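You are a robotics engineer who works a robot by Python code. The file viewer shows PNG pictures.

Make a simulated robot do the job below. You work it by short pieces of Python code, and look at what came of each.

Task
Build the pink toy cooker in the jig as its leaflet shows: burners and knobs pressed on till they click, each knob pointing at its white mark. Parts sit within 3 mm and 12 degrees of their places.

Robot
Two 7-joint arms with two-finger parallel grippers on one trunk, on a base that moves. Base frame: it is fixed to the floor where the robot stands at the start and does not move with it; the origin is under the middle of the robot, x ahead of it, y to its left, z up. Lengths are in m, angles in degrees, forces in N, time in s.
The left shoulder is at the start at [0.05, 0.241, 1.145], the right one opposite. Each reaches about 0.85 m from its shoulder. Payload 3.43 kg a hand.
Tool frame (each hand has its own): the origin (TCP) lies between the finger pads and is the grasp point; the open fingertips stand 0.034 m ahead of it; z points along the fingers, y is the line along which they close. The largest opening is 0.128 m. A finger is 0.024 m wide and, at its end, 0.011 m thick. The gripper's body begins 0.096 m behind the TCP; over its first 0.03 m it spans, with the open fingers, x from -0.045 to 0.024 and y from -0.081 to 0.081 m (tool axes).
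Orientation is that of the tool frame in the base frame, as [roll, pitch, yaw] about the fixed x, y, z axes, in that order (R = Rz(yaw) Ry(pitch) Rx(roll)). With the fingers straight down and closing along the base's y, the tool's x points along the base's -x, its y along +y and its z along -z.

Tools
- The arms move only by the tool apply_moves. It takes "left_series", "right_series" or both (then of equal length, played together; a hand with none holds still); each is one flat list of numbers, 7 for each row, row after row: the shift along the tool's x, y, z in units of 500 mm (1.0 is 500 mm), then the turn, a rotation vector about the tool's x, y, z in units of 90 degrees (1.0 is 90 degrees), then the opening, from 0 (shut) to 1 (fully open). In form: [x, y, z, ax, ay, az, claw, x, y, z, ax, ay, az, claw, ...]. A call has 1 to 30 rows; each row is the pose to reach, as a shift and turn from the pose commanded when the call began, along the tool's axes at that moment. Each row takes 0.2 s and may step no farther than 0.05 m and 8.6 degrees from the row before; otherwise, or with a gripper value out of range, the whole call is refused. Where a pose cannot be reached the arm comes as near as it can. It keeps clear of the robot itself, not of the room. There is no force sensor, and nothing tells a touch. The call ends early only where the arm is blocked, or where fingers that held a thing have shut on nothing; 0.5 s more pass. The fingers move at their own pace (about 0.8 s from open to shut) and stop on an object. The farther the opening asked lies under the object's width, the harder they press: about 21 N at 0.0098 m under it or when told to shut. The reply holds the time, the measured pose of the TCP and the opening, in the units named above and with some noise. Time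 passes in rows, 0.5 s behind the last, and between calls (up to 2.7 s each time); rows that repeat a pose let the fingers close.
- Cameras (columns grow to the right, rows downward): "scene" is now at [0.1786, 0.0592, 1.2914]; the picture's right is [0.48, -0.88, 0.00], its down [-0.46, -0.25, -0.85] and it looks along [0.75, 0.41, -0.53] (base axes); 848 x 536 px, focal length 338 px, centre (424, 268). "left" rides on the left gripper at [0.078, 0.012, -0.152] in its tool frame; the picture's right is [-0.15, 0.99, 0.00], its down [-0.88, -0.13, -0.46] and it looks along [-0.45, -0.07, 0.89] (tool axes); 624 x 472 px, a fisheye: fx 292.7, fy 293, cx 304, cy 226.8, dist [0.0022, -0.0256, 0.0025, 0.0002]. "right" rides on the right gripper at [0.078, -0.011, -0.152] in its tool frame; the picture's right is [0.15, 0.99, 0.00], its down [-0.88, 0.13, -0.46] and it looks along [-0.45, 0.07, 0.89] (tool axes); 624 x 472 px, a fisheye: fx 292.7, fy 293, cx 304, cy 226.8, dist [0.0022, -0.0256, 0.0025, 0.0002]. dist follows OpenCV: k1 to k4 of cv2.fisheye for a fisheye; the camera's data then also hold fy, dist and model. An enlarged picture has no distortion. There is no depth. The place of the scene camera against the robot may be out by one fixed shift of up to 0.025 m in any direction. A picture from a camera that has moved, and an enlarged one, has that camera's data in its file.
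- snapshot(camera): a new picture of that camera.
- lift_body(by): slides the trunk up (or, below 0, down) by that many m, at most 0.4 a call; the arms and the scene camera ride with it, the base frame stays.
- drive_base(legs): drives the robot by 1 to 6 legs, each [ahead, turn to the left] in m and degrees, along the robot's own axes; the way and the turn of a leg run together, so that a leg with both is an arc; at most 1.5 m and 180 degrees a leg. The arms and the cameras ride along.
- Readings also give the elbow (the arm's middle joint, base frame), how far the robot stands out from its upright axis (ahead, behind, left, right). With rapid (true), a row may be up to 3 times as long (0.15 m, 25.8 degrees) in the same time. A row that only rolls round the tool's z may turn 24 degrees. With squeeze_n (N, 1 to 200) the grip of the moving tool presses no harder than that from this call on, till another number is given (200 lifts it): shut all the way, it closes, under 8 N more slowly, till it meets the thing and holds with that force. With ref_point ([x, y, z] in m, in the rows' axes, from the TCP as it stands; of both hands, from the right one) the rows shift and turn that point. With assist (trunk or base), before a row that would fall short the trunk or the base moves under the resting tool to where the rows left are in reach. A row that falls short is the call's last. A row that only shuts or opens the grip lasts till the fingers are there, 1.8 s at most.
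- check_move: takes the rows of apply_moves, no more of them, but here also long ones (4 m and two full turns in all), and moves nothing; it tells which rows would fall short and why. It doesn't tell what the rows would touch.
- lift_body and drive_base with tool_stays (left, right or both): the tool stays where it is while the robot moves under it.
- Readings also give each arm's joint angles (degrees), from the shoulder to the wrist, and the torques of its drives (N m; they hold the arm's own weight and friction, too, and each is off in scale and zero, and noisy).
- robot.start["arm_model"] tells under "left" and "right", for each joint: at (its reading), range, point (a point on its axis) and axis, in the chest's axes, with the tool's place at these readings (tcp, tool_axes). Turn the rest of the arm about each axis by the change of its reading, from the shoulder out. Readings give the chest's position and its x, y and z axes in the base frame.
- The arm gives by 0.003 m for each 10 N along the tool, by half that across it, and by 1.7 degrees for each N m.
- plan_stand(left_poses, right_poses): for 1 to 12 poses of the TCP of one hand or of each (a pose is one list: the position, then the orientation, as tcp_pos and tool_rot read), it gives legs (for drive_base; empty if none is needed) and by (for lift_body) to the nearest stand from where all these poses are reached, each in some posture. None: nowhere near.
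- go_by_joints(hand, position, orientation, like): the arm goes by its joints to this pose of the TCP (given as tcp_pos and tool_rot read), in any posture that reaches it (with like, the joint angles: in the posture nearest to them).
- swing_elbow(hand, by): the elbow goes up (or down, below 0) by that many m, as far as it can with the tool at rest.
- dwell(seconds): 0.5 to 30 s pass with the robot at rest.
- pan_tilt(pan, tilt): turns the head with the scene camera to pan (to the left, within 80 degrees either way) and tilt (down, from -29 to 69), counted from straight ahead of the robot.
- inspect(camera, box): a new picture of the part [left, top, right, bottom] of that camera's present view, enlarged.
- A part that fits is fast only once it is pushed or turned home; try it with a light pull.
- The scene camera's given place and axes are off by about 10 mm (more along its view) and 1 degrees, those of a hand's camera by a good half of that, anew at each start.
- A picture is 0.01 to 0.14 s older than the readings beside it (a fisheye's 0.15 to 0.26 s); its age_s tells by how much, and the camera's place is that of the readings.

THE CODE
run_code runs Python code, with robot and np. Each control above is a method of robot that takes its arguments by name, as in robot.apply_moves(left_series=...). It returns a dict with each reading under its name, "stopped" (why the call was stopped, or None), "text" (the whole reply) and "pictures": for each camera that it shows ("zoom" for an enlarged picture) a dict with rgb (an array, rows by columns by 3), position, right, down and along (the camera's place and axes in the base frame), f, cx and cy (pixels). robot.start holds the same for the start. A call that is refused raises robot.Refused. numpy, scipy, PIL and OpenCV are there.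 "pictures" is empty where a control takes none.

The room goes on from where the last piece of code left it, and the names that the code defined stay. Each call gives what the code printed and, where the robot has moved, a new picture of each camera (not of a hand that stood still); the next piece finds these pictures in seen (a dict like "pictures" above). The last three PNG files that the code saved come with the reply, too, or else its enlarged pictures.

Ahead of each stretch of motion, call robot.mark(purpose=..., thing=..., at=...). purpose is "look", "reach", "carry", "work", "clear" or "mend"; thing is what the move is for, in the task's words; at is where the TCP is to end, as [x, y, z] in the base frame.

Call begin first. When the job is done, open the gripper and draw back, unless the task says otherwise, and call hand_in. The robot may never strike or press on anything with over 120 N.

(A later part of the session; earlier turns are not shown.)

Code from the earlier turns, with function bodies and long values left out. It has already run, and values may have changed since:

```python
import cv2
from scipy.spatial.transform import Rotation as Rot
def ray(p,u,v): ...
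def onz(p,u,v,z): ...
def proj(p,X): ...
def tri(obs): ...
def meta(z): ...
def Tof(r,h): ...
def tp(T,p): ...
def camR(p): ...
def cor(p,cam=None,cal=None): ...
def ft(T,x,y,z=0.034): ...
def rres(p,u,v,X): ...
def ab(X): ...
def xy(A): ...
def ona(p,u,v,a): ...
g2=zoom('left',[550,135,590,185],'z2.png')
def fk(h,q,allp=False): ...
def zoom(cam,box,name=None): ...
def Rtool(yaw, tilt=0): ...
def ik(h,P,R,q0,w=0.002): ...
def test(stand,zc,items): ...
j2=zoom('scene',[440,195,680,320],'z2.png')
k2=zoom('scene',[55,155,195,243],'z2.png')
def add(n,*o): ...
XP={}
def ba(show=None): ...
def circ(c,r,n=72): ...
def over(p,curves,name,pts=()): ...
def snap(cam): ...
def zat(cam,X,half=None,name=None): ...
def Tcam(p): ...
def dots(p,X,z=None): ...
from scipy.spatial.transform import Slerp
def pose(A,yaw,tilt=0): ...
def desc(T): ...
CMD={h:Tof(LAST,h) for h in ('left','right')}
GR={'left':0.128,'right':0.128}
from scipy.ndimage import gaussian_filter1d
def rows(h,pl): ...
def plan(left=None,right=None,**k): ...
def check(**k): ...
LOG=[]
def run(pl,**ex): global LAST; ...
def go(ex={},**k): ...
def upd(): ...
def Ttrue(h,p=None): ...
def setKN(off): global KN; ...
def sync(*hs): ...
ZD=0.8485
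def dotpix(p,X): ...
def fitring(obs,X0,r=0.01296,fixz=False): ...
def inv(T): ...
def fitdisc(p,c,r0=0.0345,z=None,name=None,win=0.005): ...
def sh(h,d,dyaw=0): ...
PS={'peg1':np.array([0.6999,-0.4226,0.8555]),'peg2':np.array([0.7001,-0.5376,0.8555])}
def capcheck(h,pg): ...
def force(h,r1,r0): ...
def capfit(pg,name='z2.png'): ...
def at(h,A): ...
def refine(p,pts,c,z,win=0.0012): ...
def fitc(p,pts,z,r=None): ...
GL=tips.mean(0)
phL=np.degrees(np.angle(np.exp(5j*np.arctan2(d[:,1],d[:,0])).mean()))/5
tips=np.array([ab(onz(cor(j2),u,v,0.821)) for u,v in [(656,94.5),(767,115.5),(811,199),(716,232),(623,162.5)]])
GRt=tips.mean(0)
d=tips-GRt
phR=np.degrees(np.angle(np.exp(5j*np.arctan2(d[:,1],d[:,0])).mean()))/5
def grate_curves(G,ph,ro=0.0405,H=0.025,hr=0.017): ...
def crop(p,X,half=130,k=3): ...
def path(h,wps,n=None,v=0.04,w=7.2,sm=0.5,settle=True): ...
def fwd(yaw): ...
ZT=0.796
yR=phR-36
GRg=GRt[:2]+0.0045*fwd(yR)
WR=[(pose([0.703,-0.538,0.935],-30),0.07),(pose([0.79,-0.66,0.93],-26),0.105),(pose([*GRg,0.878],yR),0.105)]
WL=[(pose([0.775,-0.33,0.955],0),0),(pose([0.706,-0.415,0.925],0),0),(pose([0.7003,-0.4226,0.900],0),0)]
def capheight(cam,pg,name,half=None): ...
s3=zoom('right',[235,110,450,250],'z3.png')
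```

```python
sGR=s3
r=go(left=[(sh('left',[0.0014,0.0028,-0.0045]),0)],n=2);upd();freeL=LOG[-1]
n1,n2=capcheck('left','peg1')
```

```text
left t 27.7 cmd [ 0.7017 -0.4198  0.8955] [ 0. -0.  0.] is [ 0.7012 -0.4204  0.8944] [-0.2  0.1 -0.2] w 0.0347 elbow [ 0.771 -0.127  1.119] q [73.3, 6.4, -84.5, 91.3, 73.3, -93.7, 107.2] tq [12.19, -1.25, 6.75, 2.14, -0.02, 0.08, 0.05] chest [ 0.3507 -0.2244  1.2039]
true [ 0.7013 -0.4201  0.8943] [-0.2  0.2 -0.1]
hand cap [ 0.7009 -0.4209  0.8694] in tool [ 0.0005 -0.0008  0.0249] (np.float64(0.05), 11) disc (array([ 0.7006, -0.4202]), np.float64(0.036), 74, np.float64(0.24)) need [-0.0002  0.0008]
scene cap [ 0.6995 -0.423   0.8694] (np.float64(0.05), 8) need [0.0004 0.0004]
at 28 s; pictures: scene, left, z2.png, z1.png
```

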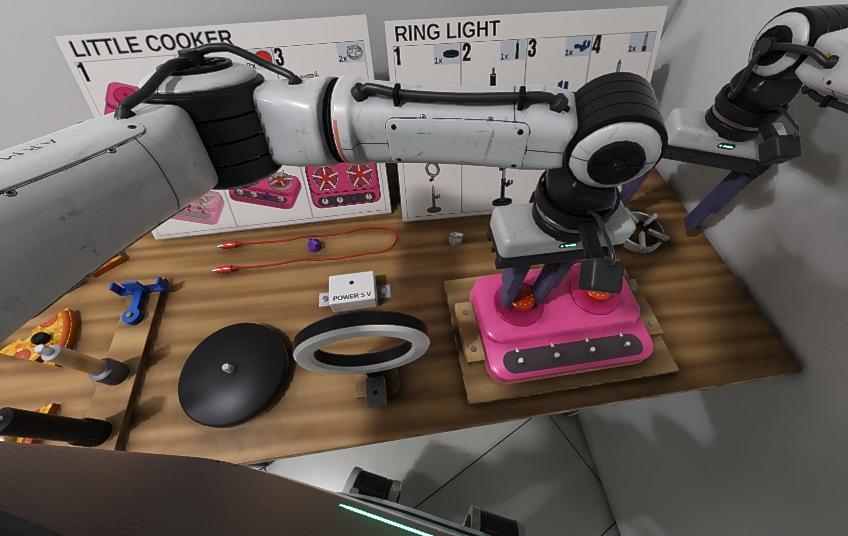

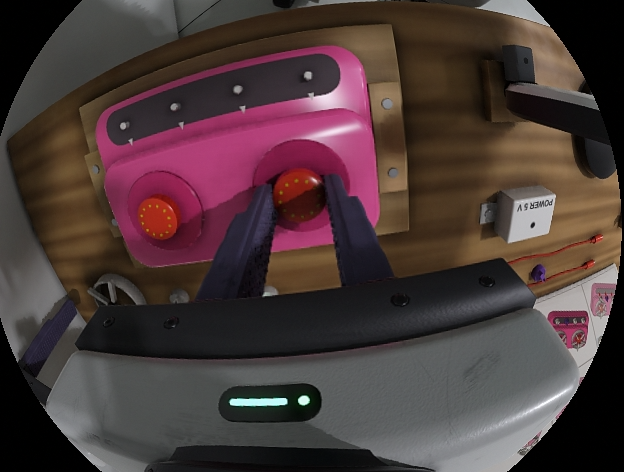

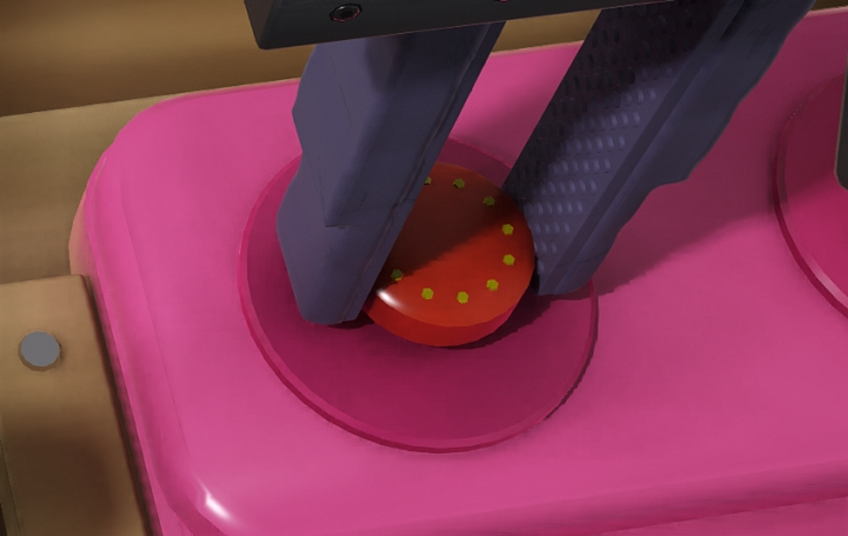

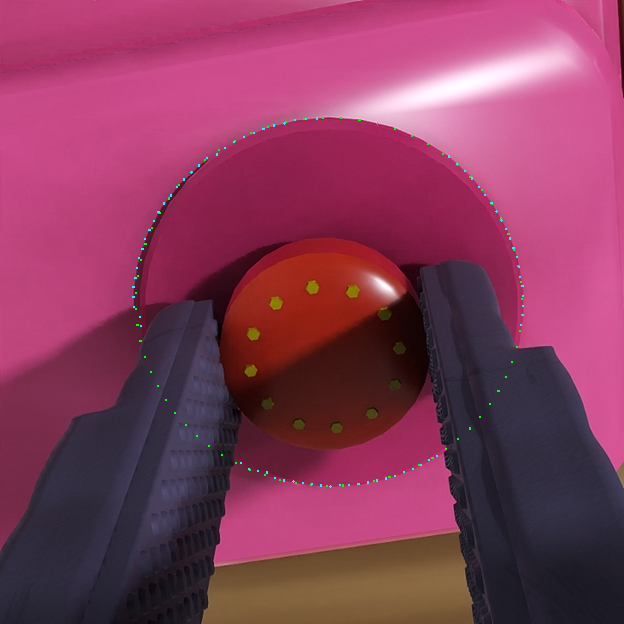

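```python
robot.mark(purpose='work',thing='left red burner',at=xy([0.70,-0.4226,0.886]).tolist())
r=run({'left':[(sh('left',[0.0002,0.0005,-z]),0) for z in (0.003,0.007,0.0095)]});upd()
print(force('left',LOG[-1],freeL),desc(Ttrue('left')));capheight('scene','peg1','z1.png')
r=run({'left':[(sh('left',[0,0,-z]),0) for z in (0.004,0.008,0.010)]});upd()
print(force('left',LOG[-1],freeL),desc(Ttrue('left')));capheight('scene','peg1','z2.png');capheight('left','peg1','z3.png')
```

```text
left t 28.6 cmd [ 0.7019 -0.4193  0.886 ] [ 0. -0.  0.] is [ 0.7005 -0.4208  0.8896] [-0.2  0.1  0.2] w 0.0347 elbow [ 0.768 -0.129  1.114] q [72.7, 6.2, -85.0, 90.6, 72.8, -93.3, 106.8] tq [11.31, -1.47, 5.63, 1.3, -0.23, 0.24, 0.0] chest [ 0.3502 -0.2242  1.204 ]
[ 0.7 -1.  -4.3] (array([ 0.6997, -0.4203,  0.8873]), array([-0.2,  0.1,  0. ]))
scene peg1 disc (array([ 0.6999, -0.423 ]), np.float64(0.0363), 85, np.float64(0.4)) gap mm 0.4 miss 0.34 8
left t 29.3 cmd [ 0.7019 -0.4193  0.876 ] [ 0. -0.  0.] is [ 0.7005 -0.4208  0.8894] [-0.4  0.2 -0.1] w 0.0347 elbow [ 0.772 -0.126  1.11 ] q [72.5, 6.2, -84.9, 90.5, 72.5, -93.1, 106.5] tq [4.28, 0.28, -0.89, -0.1, -0.57, 0.88, 0.09] chest [ 0.3487 -0.2207  1.2054]
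[  1.   -3.8 -26.8] (array([ 0.7005, -0.4209,  0.8885]), array([-0.3,  0.1, -0.1]))
scene peg1 disc (array([ 0.7  , -0.423]), np.float64(0.0363), 85, np.float64(0.48)) gap mm -0.2 miss 0.33 8
left peg1 disc (array([ 0.7012, -0.4223]), np.float64(0.0368), 76, np.float64(0.24)) gap mm -0.6 miss 0.29 11
at 29 s; pictures: scene, left, z1.png, z2.png, z3.png
```

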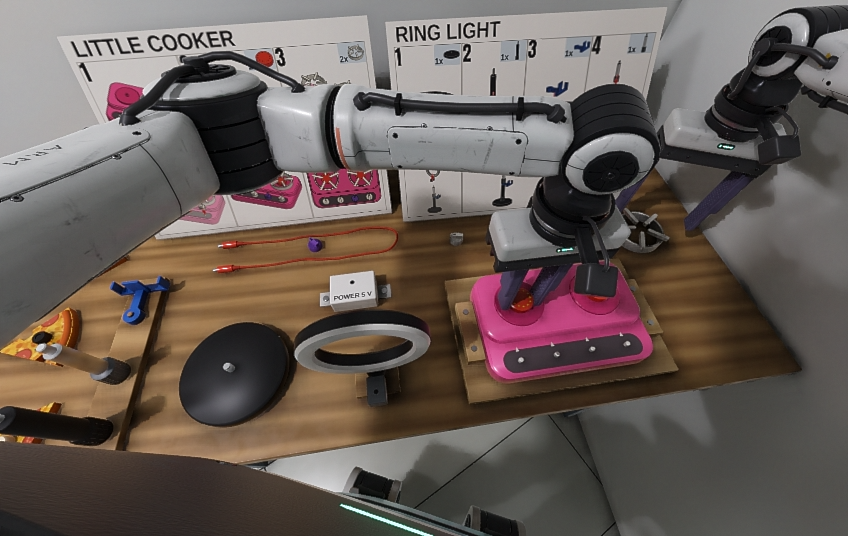

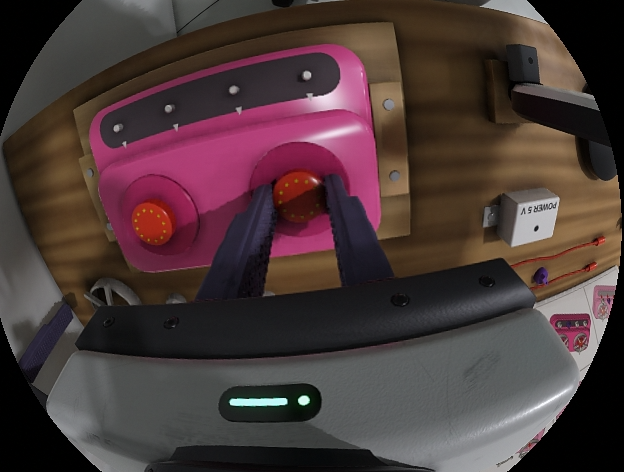

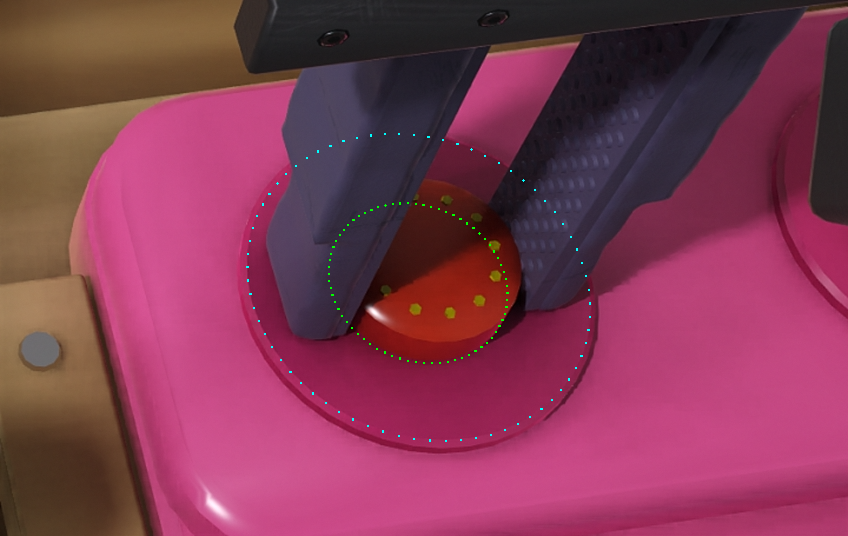

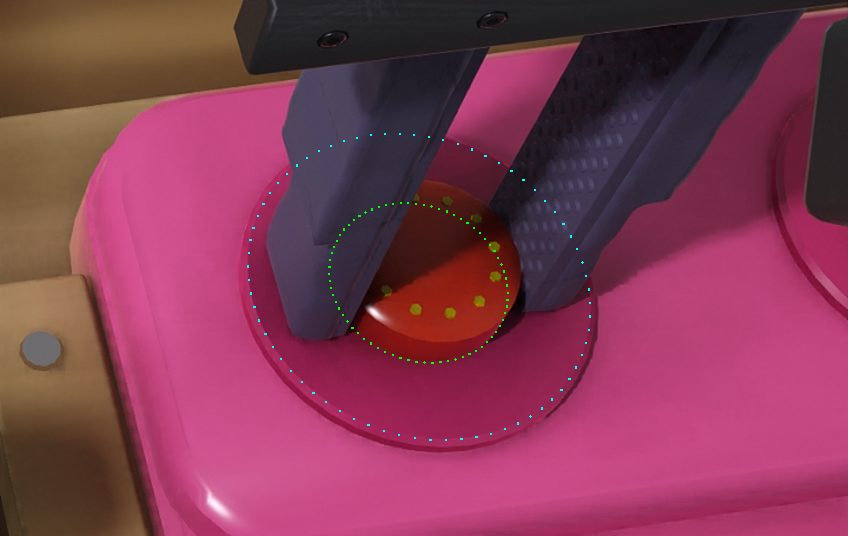

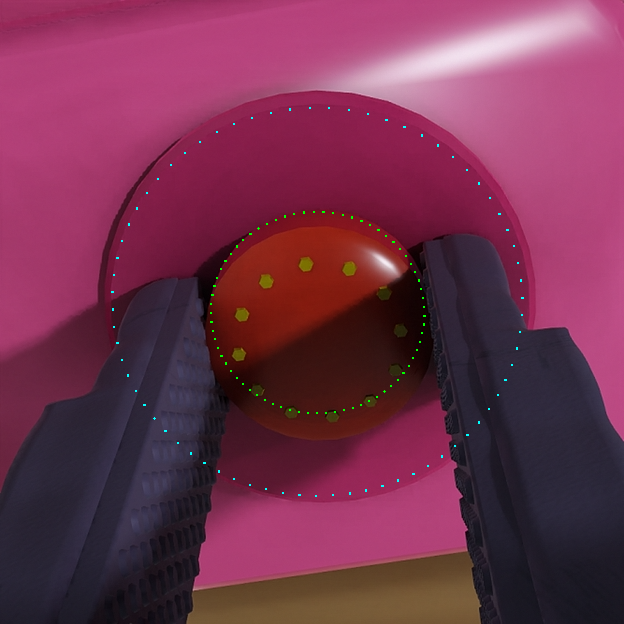

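```python
r=run({'left':[(sh('left',[0,0,z]),0) for z in (0.004,0.008,0.010,0.0105)]});upd()
print(force('left',LOG[-1],freeL),desc(Ttrue('left')));capheight('scene','peg1','z2.png')
```

```text
left t 30.2 cmd [ 0.7019 -0.4193  0.8865] [ 0. -0.  0.] is [ 0.7005 -0.4208  0.8894] [-0.3  0.1 -0.1] w 0.0347 elbow [ 0.772 -0.126  1.11 ] q [72.5, 6.4, -84.8, 91.0, 72.5, -93.2, 106.8] tq [10.73, -1.03, 5.2, 1.24, -0.12, -0.22, -0.01] chest [ 0.3504 -0.2217  1.206 ]
[ 0.8  0.9 -4.5] (array([ 0.7005, -0.4209,  0.8886]), array([-0.3,  0.1, -0.1]))
scene peg1 disc (array([ 0.6999, -0.423 ]), np.float64(0.0363), 85, np.float64(0.44)) gap mm -0.2 miss 0.32 8
at 30 s; pictures: scene, z2.png
```

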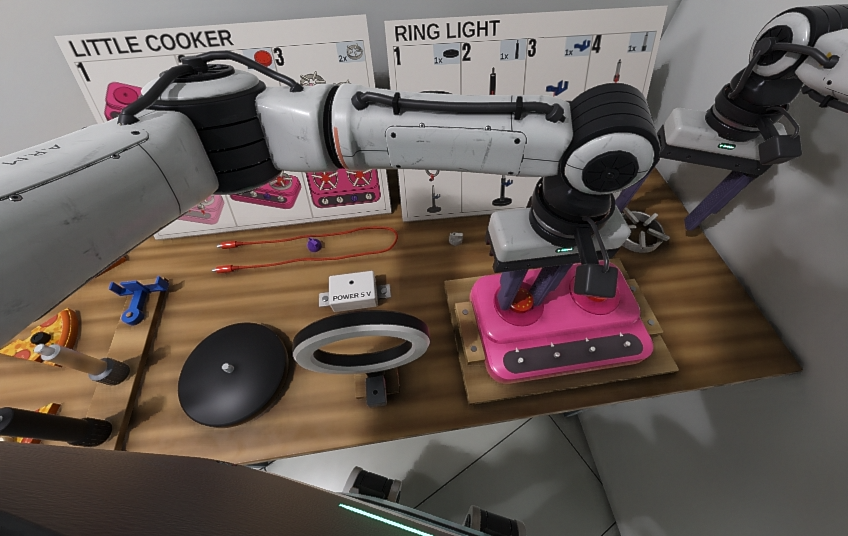

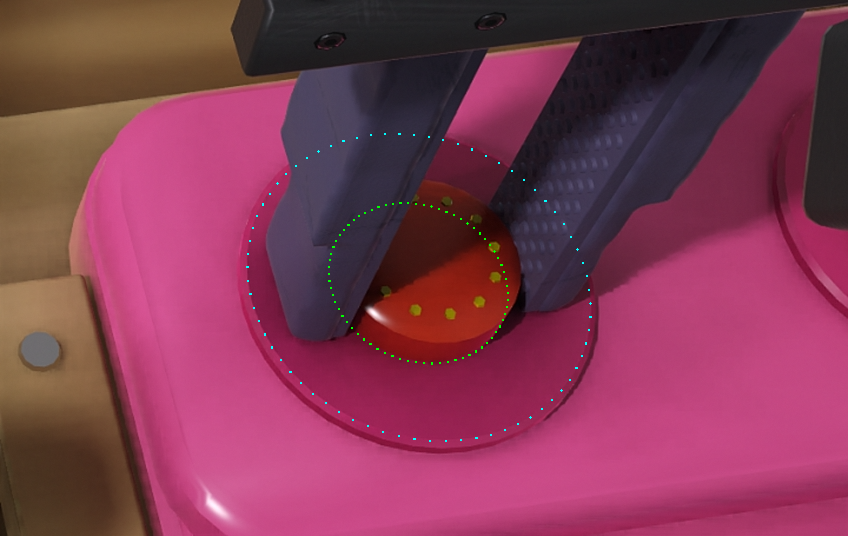

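```python
r=run({'left':[(sh('left',[0,0,z]),0) for z in (0.002,0.0032)]});upd()
print(force('left',LOG[-1],freeL),desc(Ttrue('left')));capheight('scene','peg1','z2.png')
```

```text
left t 30.7 cmd [ 0.7019 -0.4193  0.8897] [ 0. -0.  0.] is [ 0.7005 -0.4208  0.8894] [-0.3  0.1 -0.1] w 0.0347 elbow [ 0.772 -0.126  1.11 ] q [72.5, 6.4, -84.8, 91.0, 72.5, -93.3, 106.9] tq [13.43, -1.29, 7.61, 2.5, -0.01, -0.22, 0.07] chest [ 0.3506 -0.2217  1.2061]
[0.2 1.2 3.8] (array([ 0.7004, -0.421 ,  0.8886]), array([-0.2,  0.1, -0. ]))
scene peg1 disc (array([ 0.7  , -0.423]), np.float64(0.0362), 85, np.float64(0.39)) gap mm -0.0 miss 0.32 8
at 31 s; pictures: scene, z2.png
```

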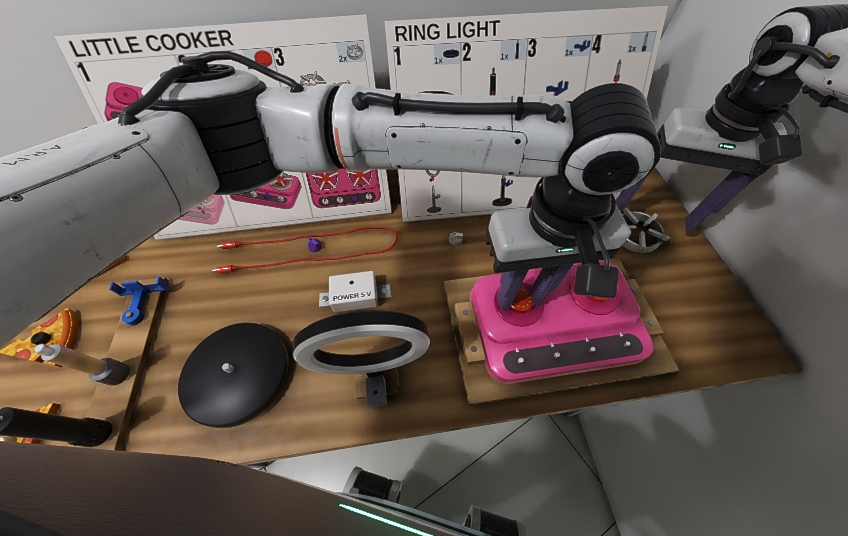

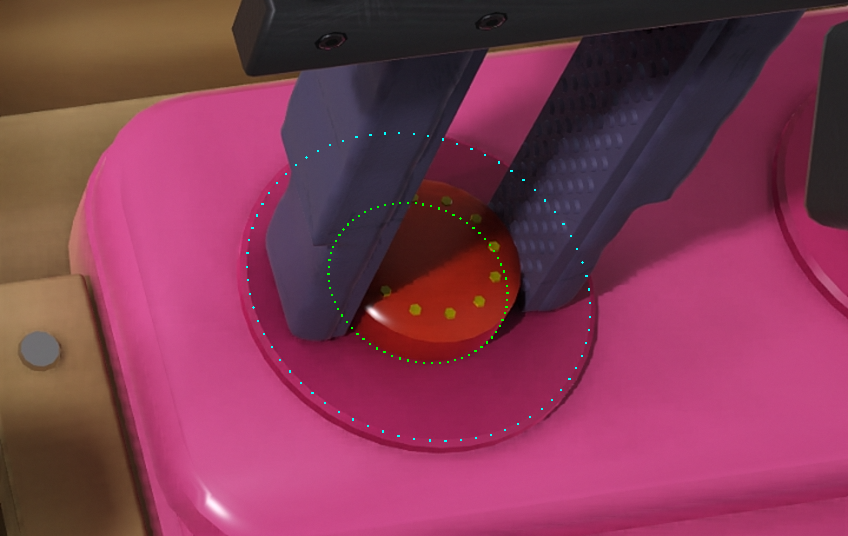

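```python
def tippose(A,yaw,tilt=0):
    T=pose(A,yaw,tilt);T[:3,3]-=T[:3,2]*0.034;return T
robot.mark(purpose='clear',thing='left red burner',at=xy([0.70,-0.42,0.94]).tolist())
T=sh('left',[0,0,-0.003]);r=run({'left':[(T,0),(T,0.056)]})
capheight('scene','peg1','z1.png')
GLg=GL[:2]-0.0015*fwd(phL)
WL=[(pose([0.705,-0.418,0.95],0),0.06),(pose([0.80,-0.28,1.0],3,3),0.08),(pose([0.83,0.15,1.01],12,15),0.104),(pose([0.90,0.275,0.97],phL,20),0.104),(tippose([*GLg,ZT+0.055],phL,20),0.104)]
WR=[(pose([0.81,-0.675,0.925],-25),0.09),(pose([0.715,-0.555,0.935],-30),0.056),(pose([0.7015,-0.536,0.908],-30),0.056)]
check(left=WL,right=WR,v=0.045)
for T,g in plan(left=WL,right=WR,v=0.045)['left']: print(*desc(T),ab(tp(T,[-0.045,-0.081,0.096])),ab(tp(T,[0.024,-0.081,0.15])))
```

```text
left t 31.6 cmd [ 0.7019 -0.4193  0.8867] [ 0. -0.  0.] is [ 0.7027 -0.4188  0.8885] [-0.3  0.1 -0. ] w 0.0556 elbow [ 0.769 -0.127  1.112] q [72.4, 6.5, -84.8, 91.1, 72.5, -93.3, 106.8] tq [11.37, -0.94, 6.01, 2.01, 0.07, 0.15, 0.04] chest [ 0.3504 -0.2217  1.2063]
scene peg1 disc (array([ 0.7   , -0.4229]), np.float64(0.0363), 67, np.float64(0.19)) gap mm -0.2 miss 0.09 12
[24, 24] every row is in reach
[ 0.7033 -0.4185  0.9109] [0. 0. 0.] [ 0.7483 -0.4995  0.8149] [ 0.6793 -0.4995  0.7609]
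[ 0.7113 -0.4085  0.9471] [0.2 0.2 0. ] [ 0.757  -0.4893  0.8513] [ 0.6881 -0.4896  0.797 ]
[ 0.7324 -0.3781  0.9643] [0.9 0.9 0. ] [ 0.7801 -0.4584  0.869 ] [ 0.7119 -0.4594  0.814 ]
[ 0.7566 -0.343   0.9772] [1.6 1.6 0. ] [ 0.8066 -0.4226  0.8825] [ 0.7392 -0.4245  0.8265]
[ 0.7806 -0.3076  0.9898] [2.4 2.4 0. ] [ 0.833  -0.3865  0.8957] [ 0.7663 -0.3893  0.8389]
[ 0.7983 -0.2695  0.9989] [3.2 3.3 0. ] [ 0.8532 -0.3475  0.9056] [ 0.7876 -0.3511  0.8477]
[ 0.8037 -0.226   1.0012] [4.1 4.5 0.1] [ 0.8618 -0.3029  0.9089] [ 0.7974 -0.3074  0.8497]
[ 0.8069 -0.1815  1.0023] [5.  5.7 0.2] [ 0.8682 -0.2572  0.911 ] [ 0.8051 -0.2626  0.8504]
[ 0.81   -0.137   1.0033] [6.  7.  0.2] [ 0.8744 -0.2114  0.9132] [ 0.8128 -0.2176  0.8512]
[ 0.8131 -0.0925  1.0044] [6.9 8.2 0.2] [ 0.8807 -0.1655  0.9155] [ 0.8205 -0.1726  0.8521]
[ 0.8162 -0.048   1.0054] [7.8 9.5 0.2] [ 0.8868 -0.1197  0.9178] [ 0.8282 -0.1275  0.8532]
[ 0.8193 -0.0035  1.0064] [ 8.7 10.7  0.2] [ 0.893  -0.0737  0.9202] [ 0.8358 -0.0823  0.8543]
[0.8224 0.041  1.0075] [ 9.7 12.   0.2] [ 0.899  -0.0278  0.9226] [ 0.8435 -0.0371  0.8555]
[0.8255 0.0855 1.0085] [10.6 13.2  0.1] [0.9051 0.0183 0.9251] [0.8511 0.0083 0.8568]
[0.8295 0.1297 1.0089] [11.6 14.5  0.1] [0.912  0.064  0.9271] [0.8597 0.0533 0.8575]
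[0.8422 0.1705 1.0029] [12.8 15.8  0. ] [0.9279 0.1069 0.9228] [0.8775 0.0955 0.852 ]
[0.8626 0.2082 0.9914] [14.2 17.3  0.1] [0.9518 0.1473 0.9131] [0.9035 0.1352 0.841 ]
[0.8838 0.2452 0.9792] [15.6 18.8  0. ] [0.9764 0.187  0.9028] [0.9303 0.1742 0.8294]
[0.9103 0.271  0.9638] [16.6 19.8  0. ] [1.0052 0.2148 0.8887] [0.9605 0.2015 0.8145]
[0.9467 0.2756 0.9421] [16.7 20.   0. ] [1.042  0.2196 0.8672] [0.9976 0.2063 0.7929]
[0.985  0.2762 0.9192] [16.7 20.   0. ] [1.0802 0.2202 0.8443] [1.0358 0.2069 0.77  ]
[1.0233 0.2767 0.8962] [16.7 20.   0. ] [1.1185 0.2207 0.8214] [1.0741 0.2074 0.7471]
[1.0424 0.2769 0.8848] [16.7 20.   0. ] [1.1377 0.221  0.81  ] [1.0933 0.2076 0.7356]
[1.0455 0.277  0.8829] [16.7 20.  -0. ] [1.1408 0.221  0.8081] [1.0963 0.2077 0.7338]
at 32 s; pictures: scene, left, z1.png
```

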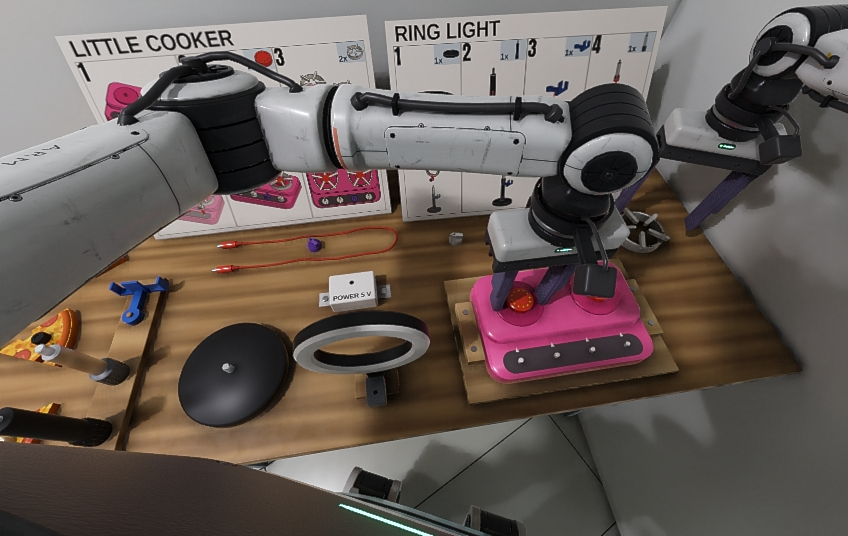

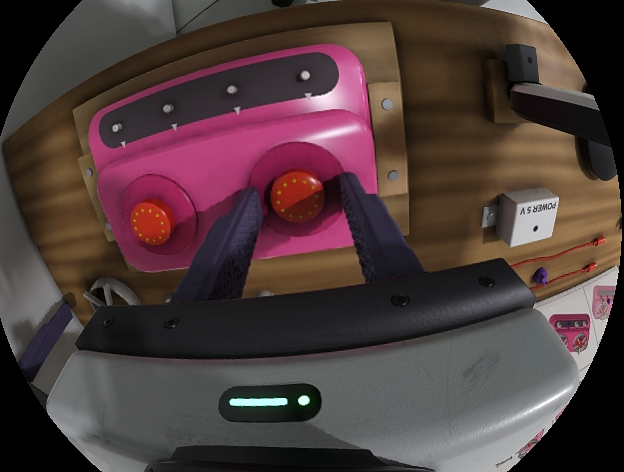

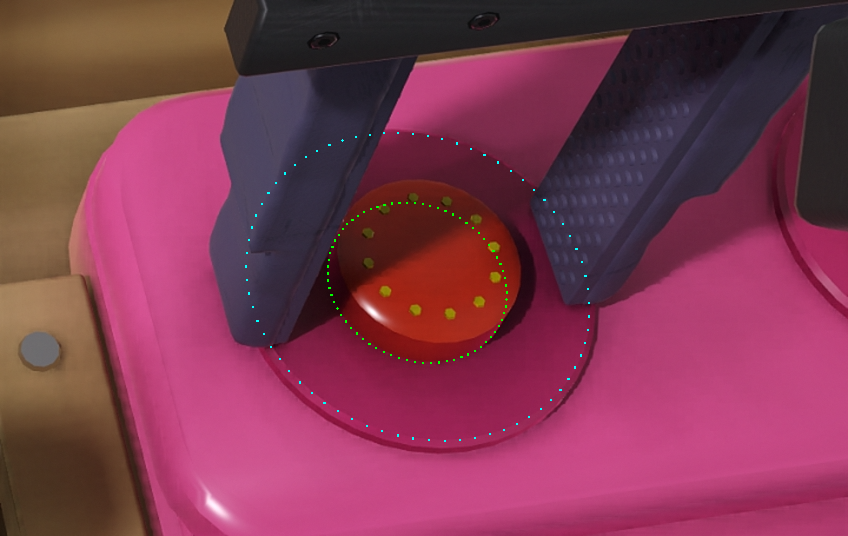

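```python
robot.mark(purpose='reach',thing='far grate (left hand) and right red burner (right hand)',at=tippose([*GLg,ZT+0.007],phL,20)[:3,3].tolist())
r=go(left=WL,right=WR,v=0.045);upd()
print(desc(Ttrue('left')),desc(Ttrue('right')))
capheight('right','peg2','z1.png');capheight('scene','peg2','z2.png')
sGL=zat('left',xy(GL),85,'z3.png')
```

```text
left t 36.9 cmd [1.0455 0.277  0.8829] [16.7 20.  -0. ] is [1.0466 0.2759 0.884 ] [16.6 19.7  0.1] w 0.1037 elbow [0.683 0.223 1.187] q [74.3, 79.4, -92.1, 55.0, 91.7, -55.0, 17.6] tq [7.39, 4.63, 5.5, -0.31, -0.19, 0.49, 0.06] chest [ 0.3496 -0.2215  1.2066]
right t 36.9 cmd [ 0.7015 -0.536   0.908 ] [-30.  -0.   0.] is [ 0.7008 -0.5349  0.9096] [-30.3  -0.1  -0.3] w 0.0564 elbow [ 0.475 -0.718  1.217] q [93.9, 35.2, -106.1, 102.3, -89.7, 76.0, -106.9] tq [18.11, 1.1, 6.17, -0.27, 0.16, -0.06, -0.15] chest [ 0.3496 -0.2215  1.2066]
(array([1.0468, 0.2757, 0.8833]), array([16.6, 19.8,  0. ])) (array([ 0.7004, -0.5361,  0.9086]), array([-30.2,  -0.1,  -0.2]))
right peg2 disc (array([ 0.7013, -0.5369]), np.float64(0.0363), 98, np.float64(0.63)) gap mm -0.0 miss 0.21 12
scene peg2 disc (array([ 0.7004, -0.5376]), np.float64(0.0364), 101, np.float64(0.27)) gap mm 1.2 miss 0.23 12
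at 37 s; pictures: scene, right, left, z1.png, z2.png, z3.png
```

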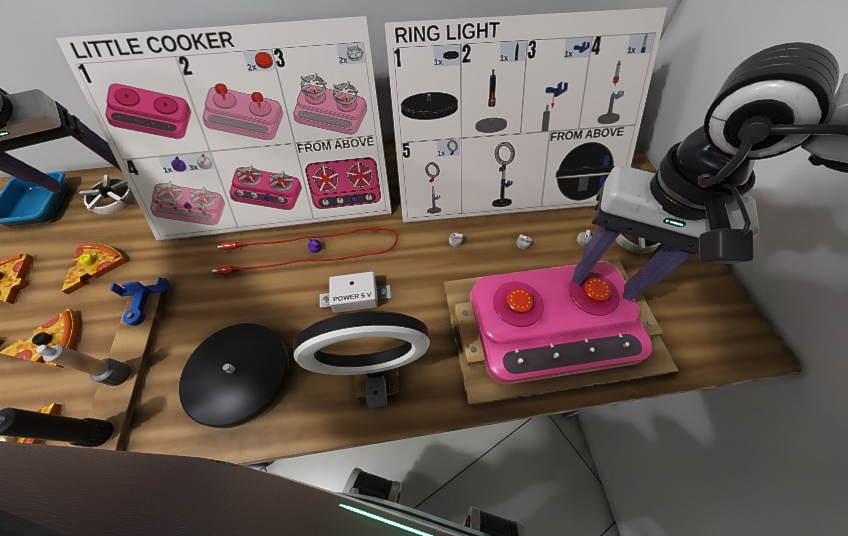

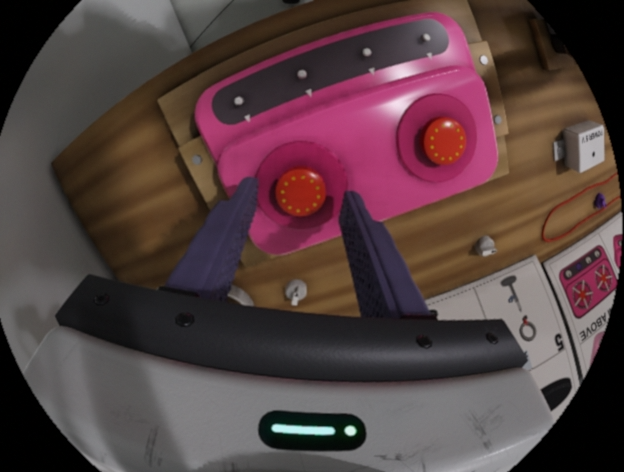

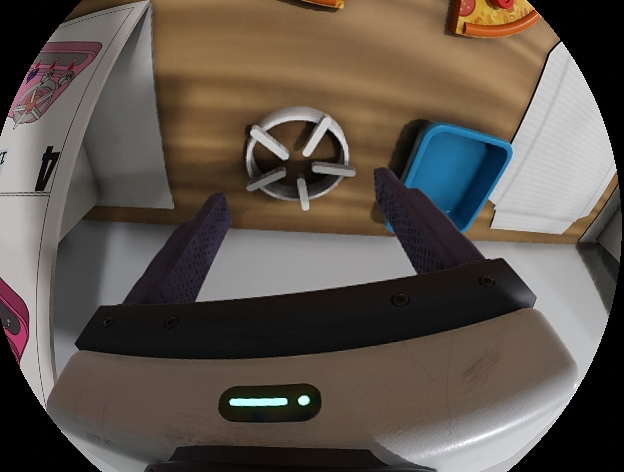

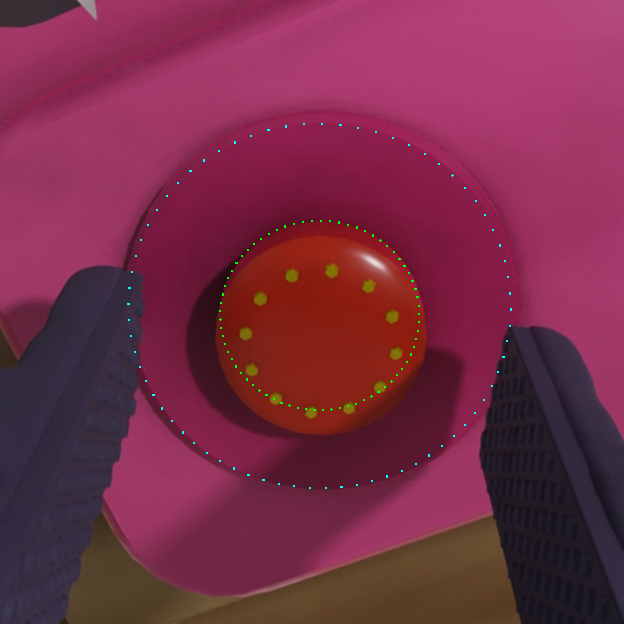

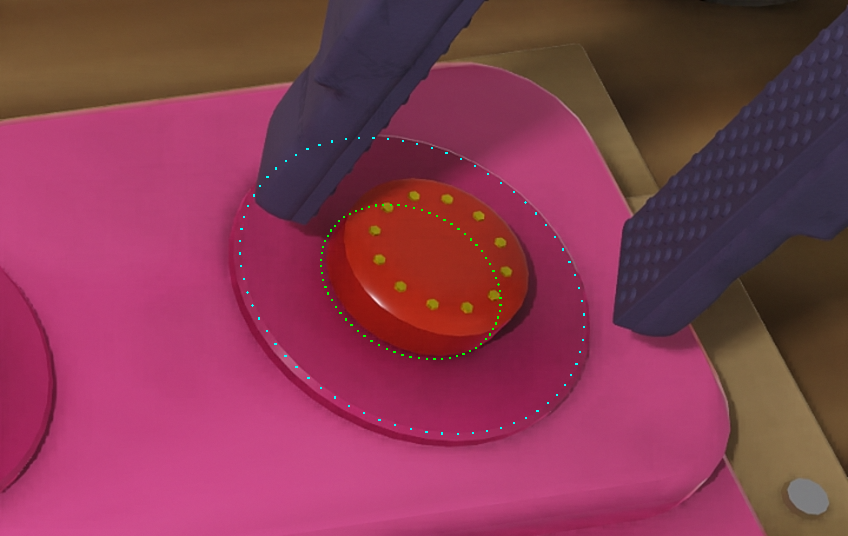

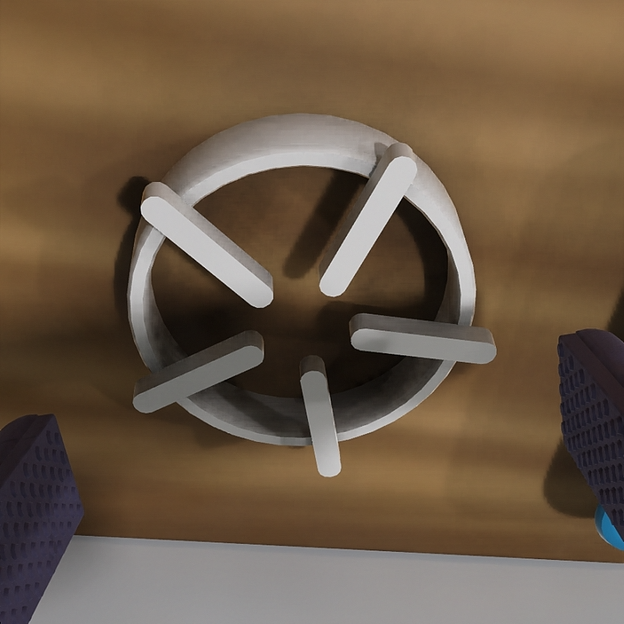

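```python
p=zat('right',XP['peg2'],70,'z1.png');X0=xy([0.701,-0.537,0.863]);a_=fitring([(p,dotpix(p,X0))],X0);cp=ab(a_[0]);print(cp)
d=cp+[0,0,0.026]-ab(Ttrue('right')[:3,3]);d[2]=0.8895-0.9086;print(d)
robot.mark(purpose='mend',thing='right red burner',at=xy([*cp[:2],0.888]).tolist())
pl=plan(right=[(sh('right',d),0.05)],n=3);T=pl['right'][-1][0];pl['right']+=[(T,0),(sh('right',d+[0,0,0.005]),0),(sh('right',d+[0,0,0.011]),0),(sh('right',d+[0,0,0.012]),0)]
r=run(pl);upd();free=LOG[-1]
n1,n2=capcheck('right','peg2')
```

```text
[ 0.701  -0.5366  0.862 ]
[ 0.0006 -0.0005 -0.0191]
right t 39.1 cmd [ 0.7021 -0.5365  0.9009] [-30.  -0.   0.] is [ 0.7    -0.5365  0.9034] [-30.3  -0.1  -0.2] w 0.0347 elbow [ 0.479 -0.718  1.216] q [93.0, 35.3, -106.3, 102.1, -90.5, 75.4, -107.1] tq [19.04, 1.52, 6.31, 0.02, 0.16, 0.01, -0.18] chest [ 0.3495 -0.2216  1.2066]
true [ 0.6996 -0.5363  0.9035] [-30.2  -0.2   0. ]
hand cap [ 0.6992 -0.5367  0.8763] in tool [ 0.0001 -0.0005  0.0272] (np.float64(0.05), 11) disc (array([ 0.701, -0.535]), np.float64(0.036), 84, np.float64(0.83)) need [0.0018 0.0017]
scene cap [ 0.698  -0.5372  0.8763] (np.float64(0.13), 10) need [ 0.0021 -0.0004]
at 39 s; pictures: scene, right, z2.png, z1.png
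```

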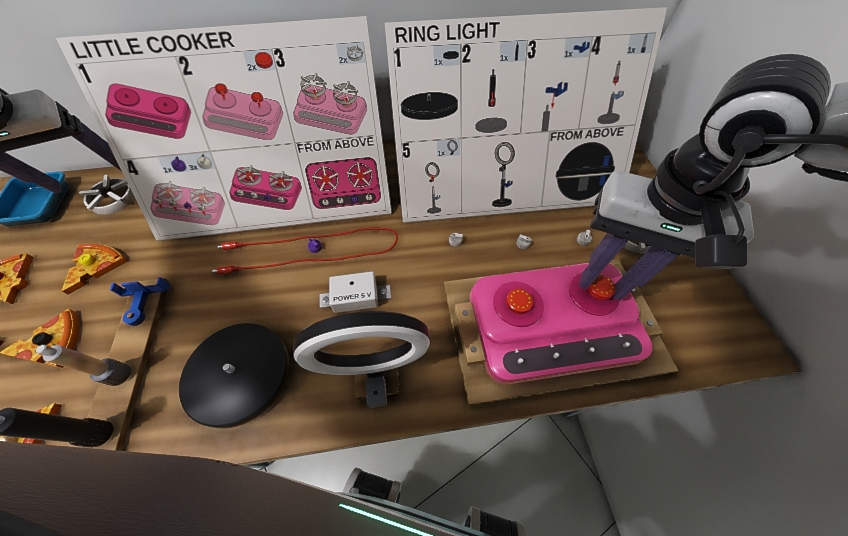

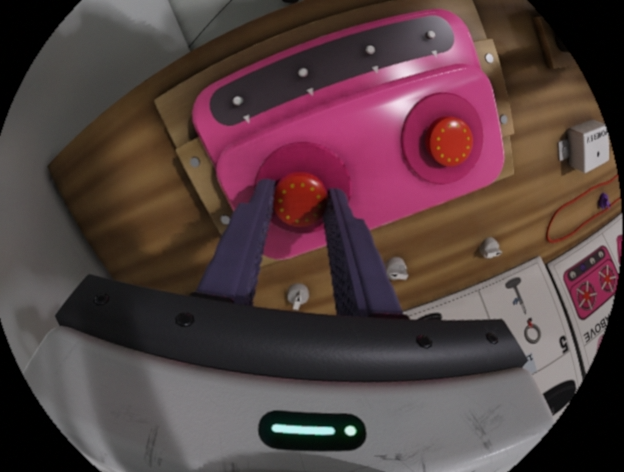

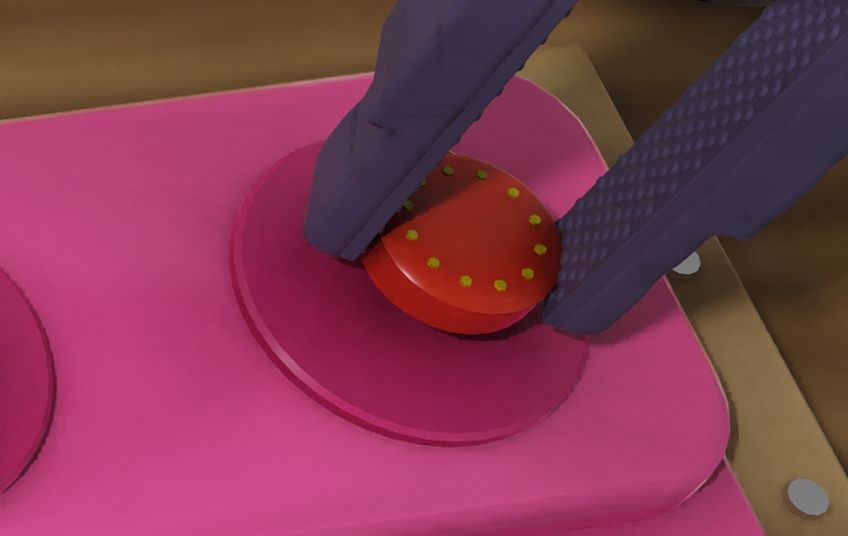

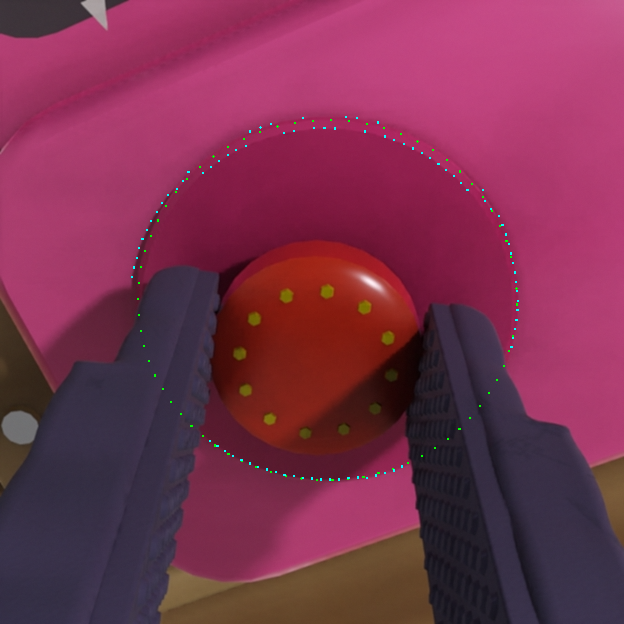

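```python
robot.mark(purpose='work',thing='right red burner',at=xy([*cp[:2],0.889]).tolist())
r=run({'right':[(sh('right',[0.0016,0.0009,-z]),0) for z in (0.003,0.007,0.012,0.017,0.021,0.023)]});upd()
print(force('right',LOG[-1],free),desc(Ttrue('right')));capheight('scene','peg2','z1.png')
```

```text
right t 40.5 cmd [ 0.7037 -0.5356  0.8779] [-30.  -0.   0.] is [ 0.7022 -0.5348  0.8899] [-30.2  -0.1  -0.4] w 0.0348 elbow [ 0.477 -0.713  1.206] q [91.4, 34.3, -106.8, 100.7, -91.8, 74.5, -107.2] tq [8.93, 1.16, 2.37, -0.92, -1.12, -1.9, -0.14] chest [ 0.3498 -0.221   1.2062]
[  9.2   2.1 -25. ] (array([ 0.7005, -0.5341,  0.8898]), array([-30.1,  -0.2,  -0.4]))
scene peg2 disc (array([ 0.7001, -0.5375]), np.float64(0.0363), 87, np.float64(0.43)) gap mm -0.0 miss 0.07 10
at 41 s; pictures: scene, right, z1.png
```

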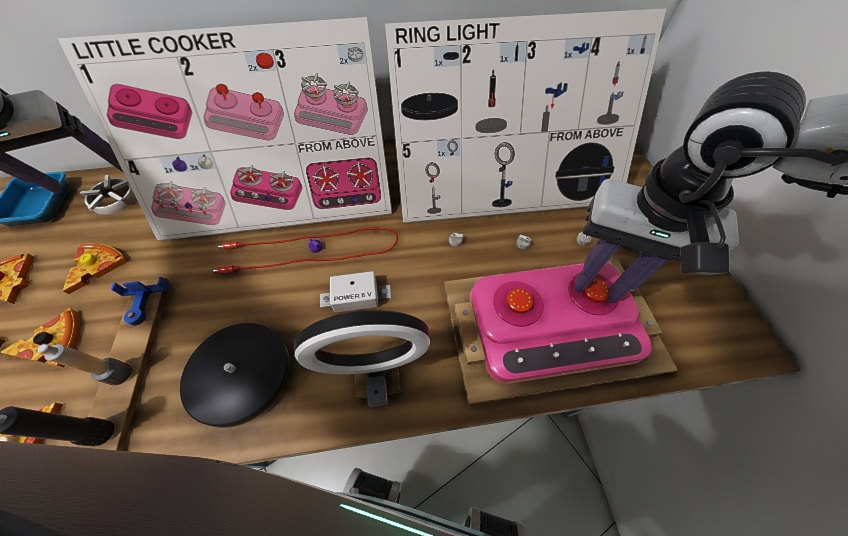

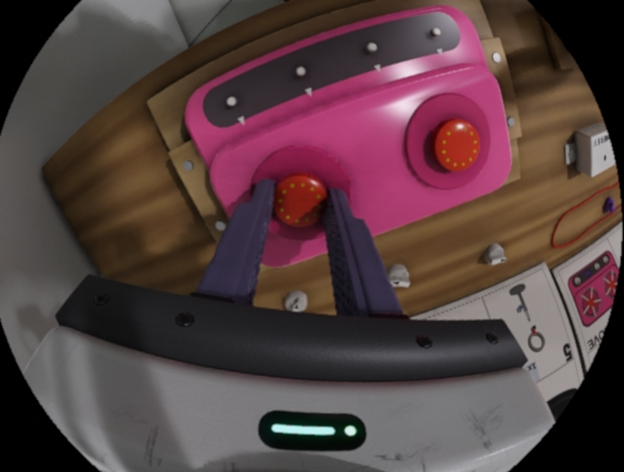

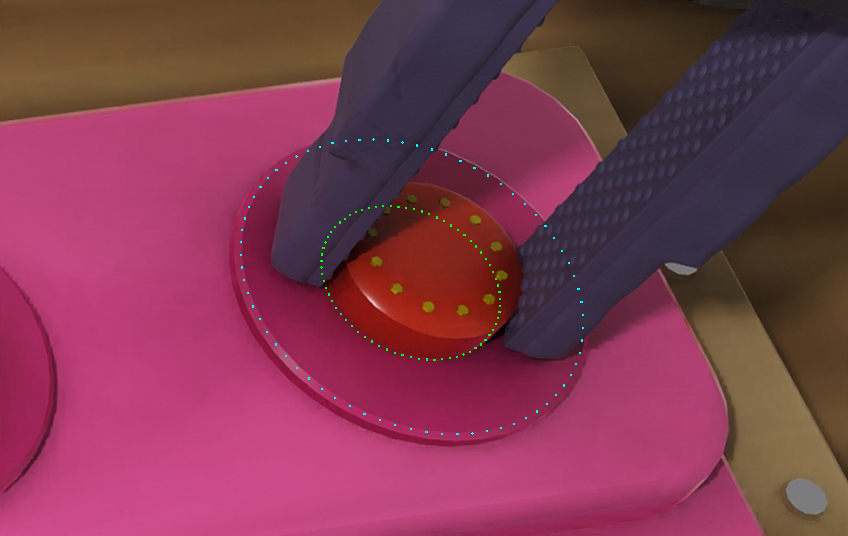

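```python
r=run({'right':[(sh('right',[-0.0005,0,z]),0) for z in (0.004,0.0075,0.009)]});upd()
F=force('right',LOG[-1],free);print(F,desc(Ttrue('right')))
dz=float(np.clip((2.5-F[2])/2500,0,0.004))
r=run({'right':[(sh('right',[0,0,z]),0) for z in (dz*0.65,dz)]});upd()
print(force('right',LOG[-1],free),desc(Ttrue('right')));capheight('scene','peg2','z1.png')
```

```text
right t 41.3 cmd [ 0.7032 -0.5356  0.8869] [-30.  -0.   0.] is [ 0.7022 -0.5348  0.8899] [-30.2  -0.1  -0.4] w 0.0349 elbow [ 0.479 -0.717  1.208] q [91.5, 34.6, -106.7, 101.3, -91.9, 74.5, -106.9] tq [18.25, 1.64, 5.71, 0.17, -0.12, -0.13, -0.1] chest [ 0.3496 -0.2225  1.2053]
[ 1.  -0.2 -2.7] (array([ 0.7006, -0.5342,  0.8898]), array([-30.1,  -0.2,  -0.3]))
right t 41.8 cmd [ 0.7032 -0.5356  0.889 ] [-30.  -0.   0.] is [ 0.7022 -0.5349  0.8899] [-30.2  -0.1  -0.3] w 0.0349 elbow [ 0.479 -0.717  1.208] q [91.5, 34.6, -106.7, 101.3, -91.9, 74.5, -106.8] tq [20.36, 1.98, 6.48, 0.27, 0.16, 0.27, -0.07] chest [ 0.3499 -0.2227  1.2054]
[-1.  -0.7  2.4] (array([ 0.7006, -0.5342,  0.8898]), array([-30.1,  -0.2,  -0.3]))
scene peg2 disc (array([ 0.7003, -0.5375]), np.float64(0.0363), 86, np.float64(0.38)) gap mm -0.0 miss 0.15 10
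at 42 s; pictures: scene, z1.png
```

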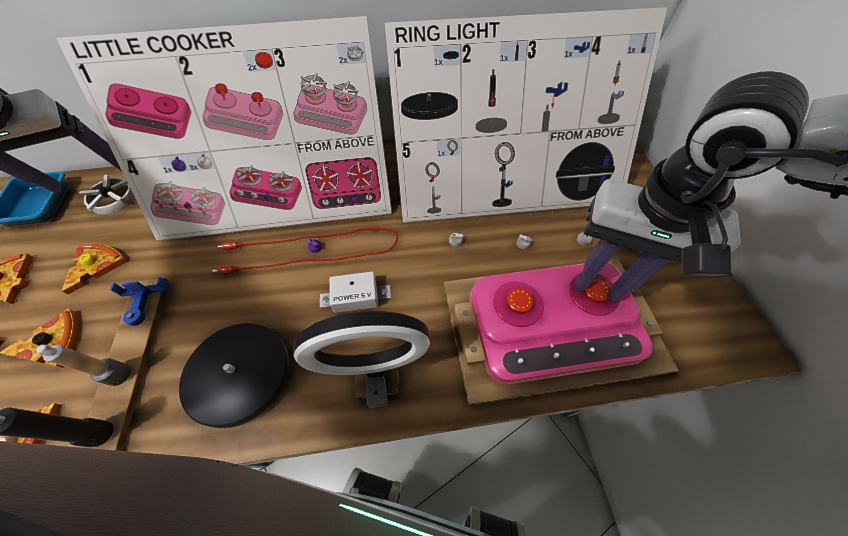

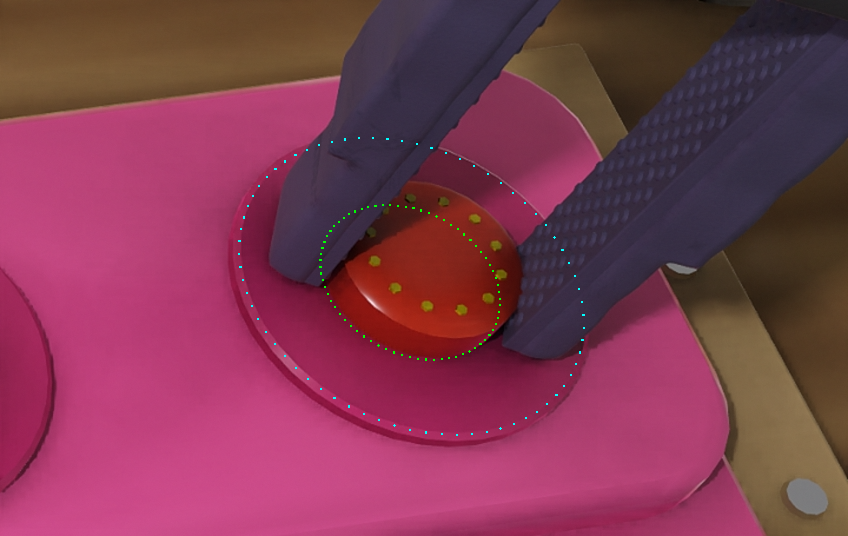

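```python
robot.mark(purpose='clear',thing='right red burner',at=xy([0.703,-0.538,0.935]).tolist())
T=sh('right',[0,0,-0.003]);r=run({'right':[(T,0),(T,0.056)]})
capheight('scene','peg2','z1.png')
def gratefit(p,outer,inner,z,rs=0.0460):
    for it in range(3):
        O=np.array([ab(onz(cor(p),u,v,z)) for u,v in outer]);I=np.array([ab(onz(cor(p),u,v,z)) for u,v in inner]);c=(O.mean(0)+I.mean(0))/2;d=O-c
        ph=np.degrees(np.angle(np.exp(5j*np.arctan2(d[:,1],d[:,0])).mean()))/5
    return c,ph,np.linalg.norm(d,axis=1),np.linalg.norm(I-c,axis=1)
fR=gratefit(sGR,[(211,194),(346,328),(255,478),(85,456),(41,287)],[(195,319),(226,348),(206,385),(165,380),(156,338)],0.820);print(fR)
fL=gratefit(sGL,[(143,200),(409,156),(496,353),(331,476),(134,405)],[(270,303),(326,295),(351,339),(312,371),(264,352)],0.820);print(fL)
over(sGL,grate_curves(fL[0],fL[1],0.04,0.024,0.019),'z2.png');over(sGR,grate_curves(fR[0],fR[1],0.04,0.024,0.019),'z3.png')
```

```text
right t 42.7 cmd [ 0.7032 -0.5356  0.886 ] [-30.  -0.   0.] is [ 0.7014 -0.5345  0.8873] [-30.2  -0.1  -0.3] w 0.0558 elbow [ 0.476 -0.718  1.206] q [91.3, 34.5, -106.8, 101.2, -92.1, 74.3, -106.9] tq [17.39, 1.61, 5.77, 0.45, 0.03, -0.09, -0.16] chest [ 0.3496 -0.2226  1.2055]
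scene peg2 disc (array([ 0.7005, -0.5374]), np.float64(0.0364), 76, np.float64(0.23)) gap mm -0.0 miss 0.07 12
(array([ 0.8249, -0.688 ,  0.82  ]), np.float64(12.097073468239257), array([0.0455, 0.0462, 0.0463, 0.0464, 0.0462]), array([0.011 , 0.0111, 0.0108, 0.0105, 0.0108]))
(array([1.056 , 0.2782, 0.82  ]), np.float64(16.25125802885376), array([0.0468, 0.0467, 0.0466, 0.0466, 0.0464]), array([0.0111, 0.0109, 0.0112, 0.0114, 0.0109]))
at 43 s; pictures: scene, right, z1.png, z2.png, z3.png
```

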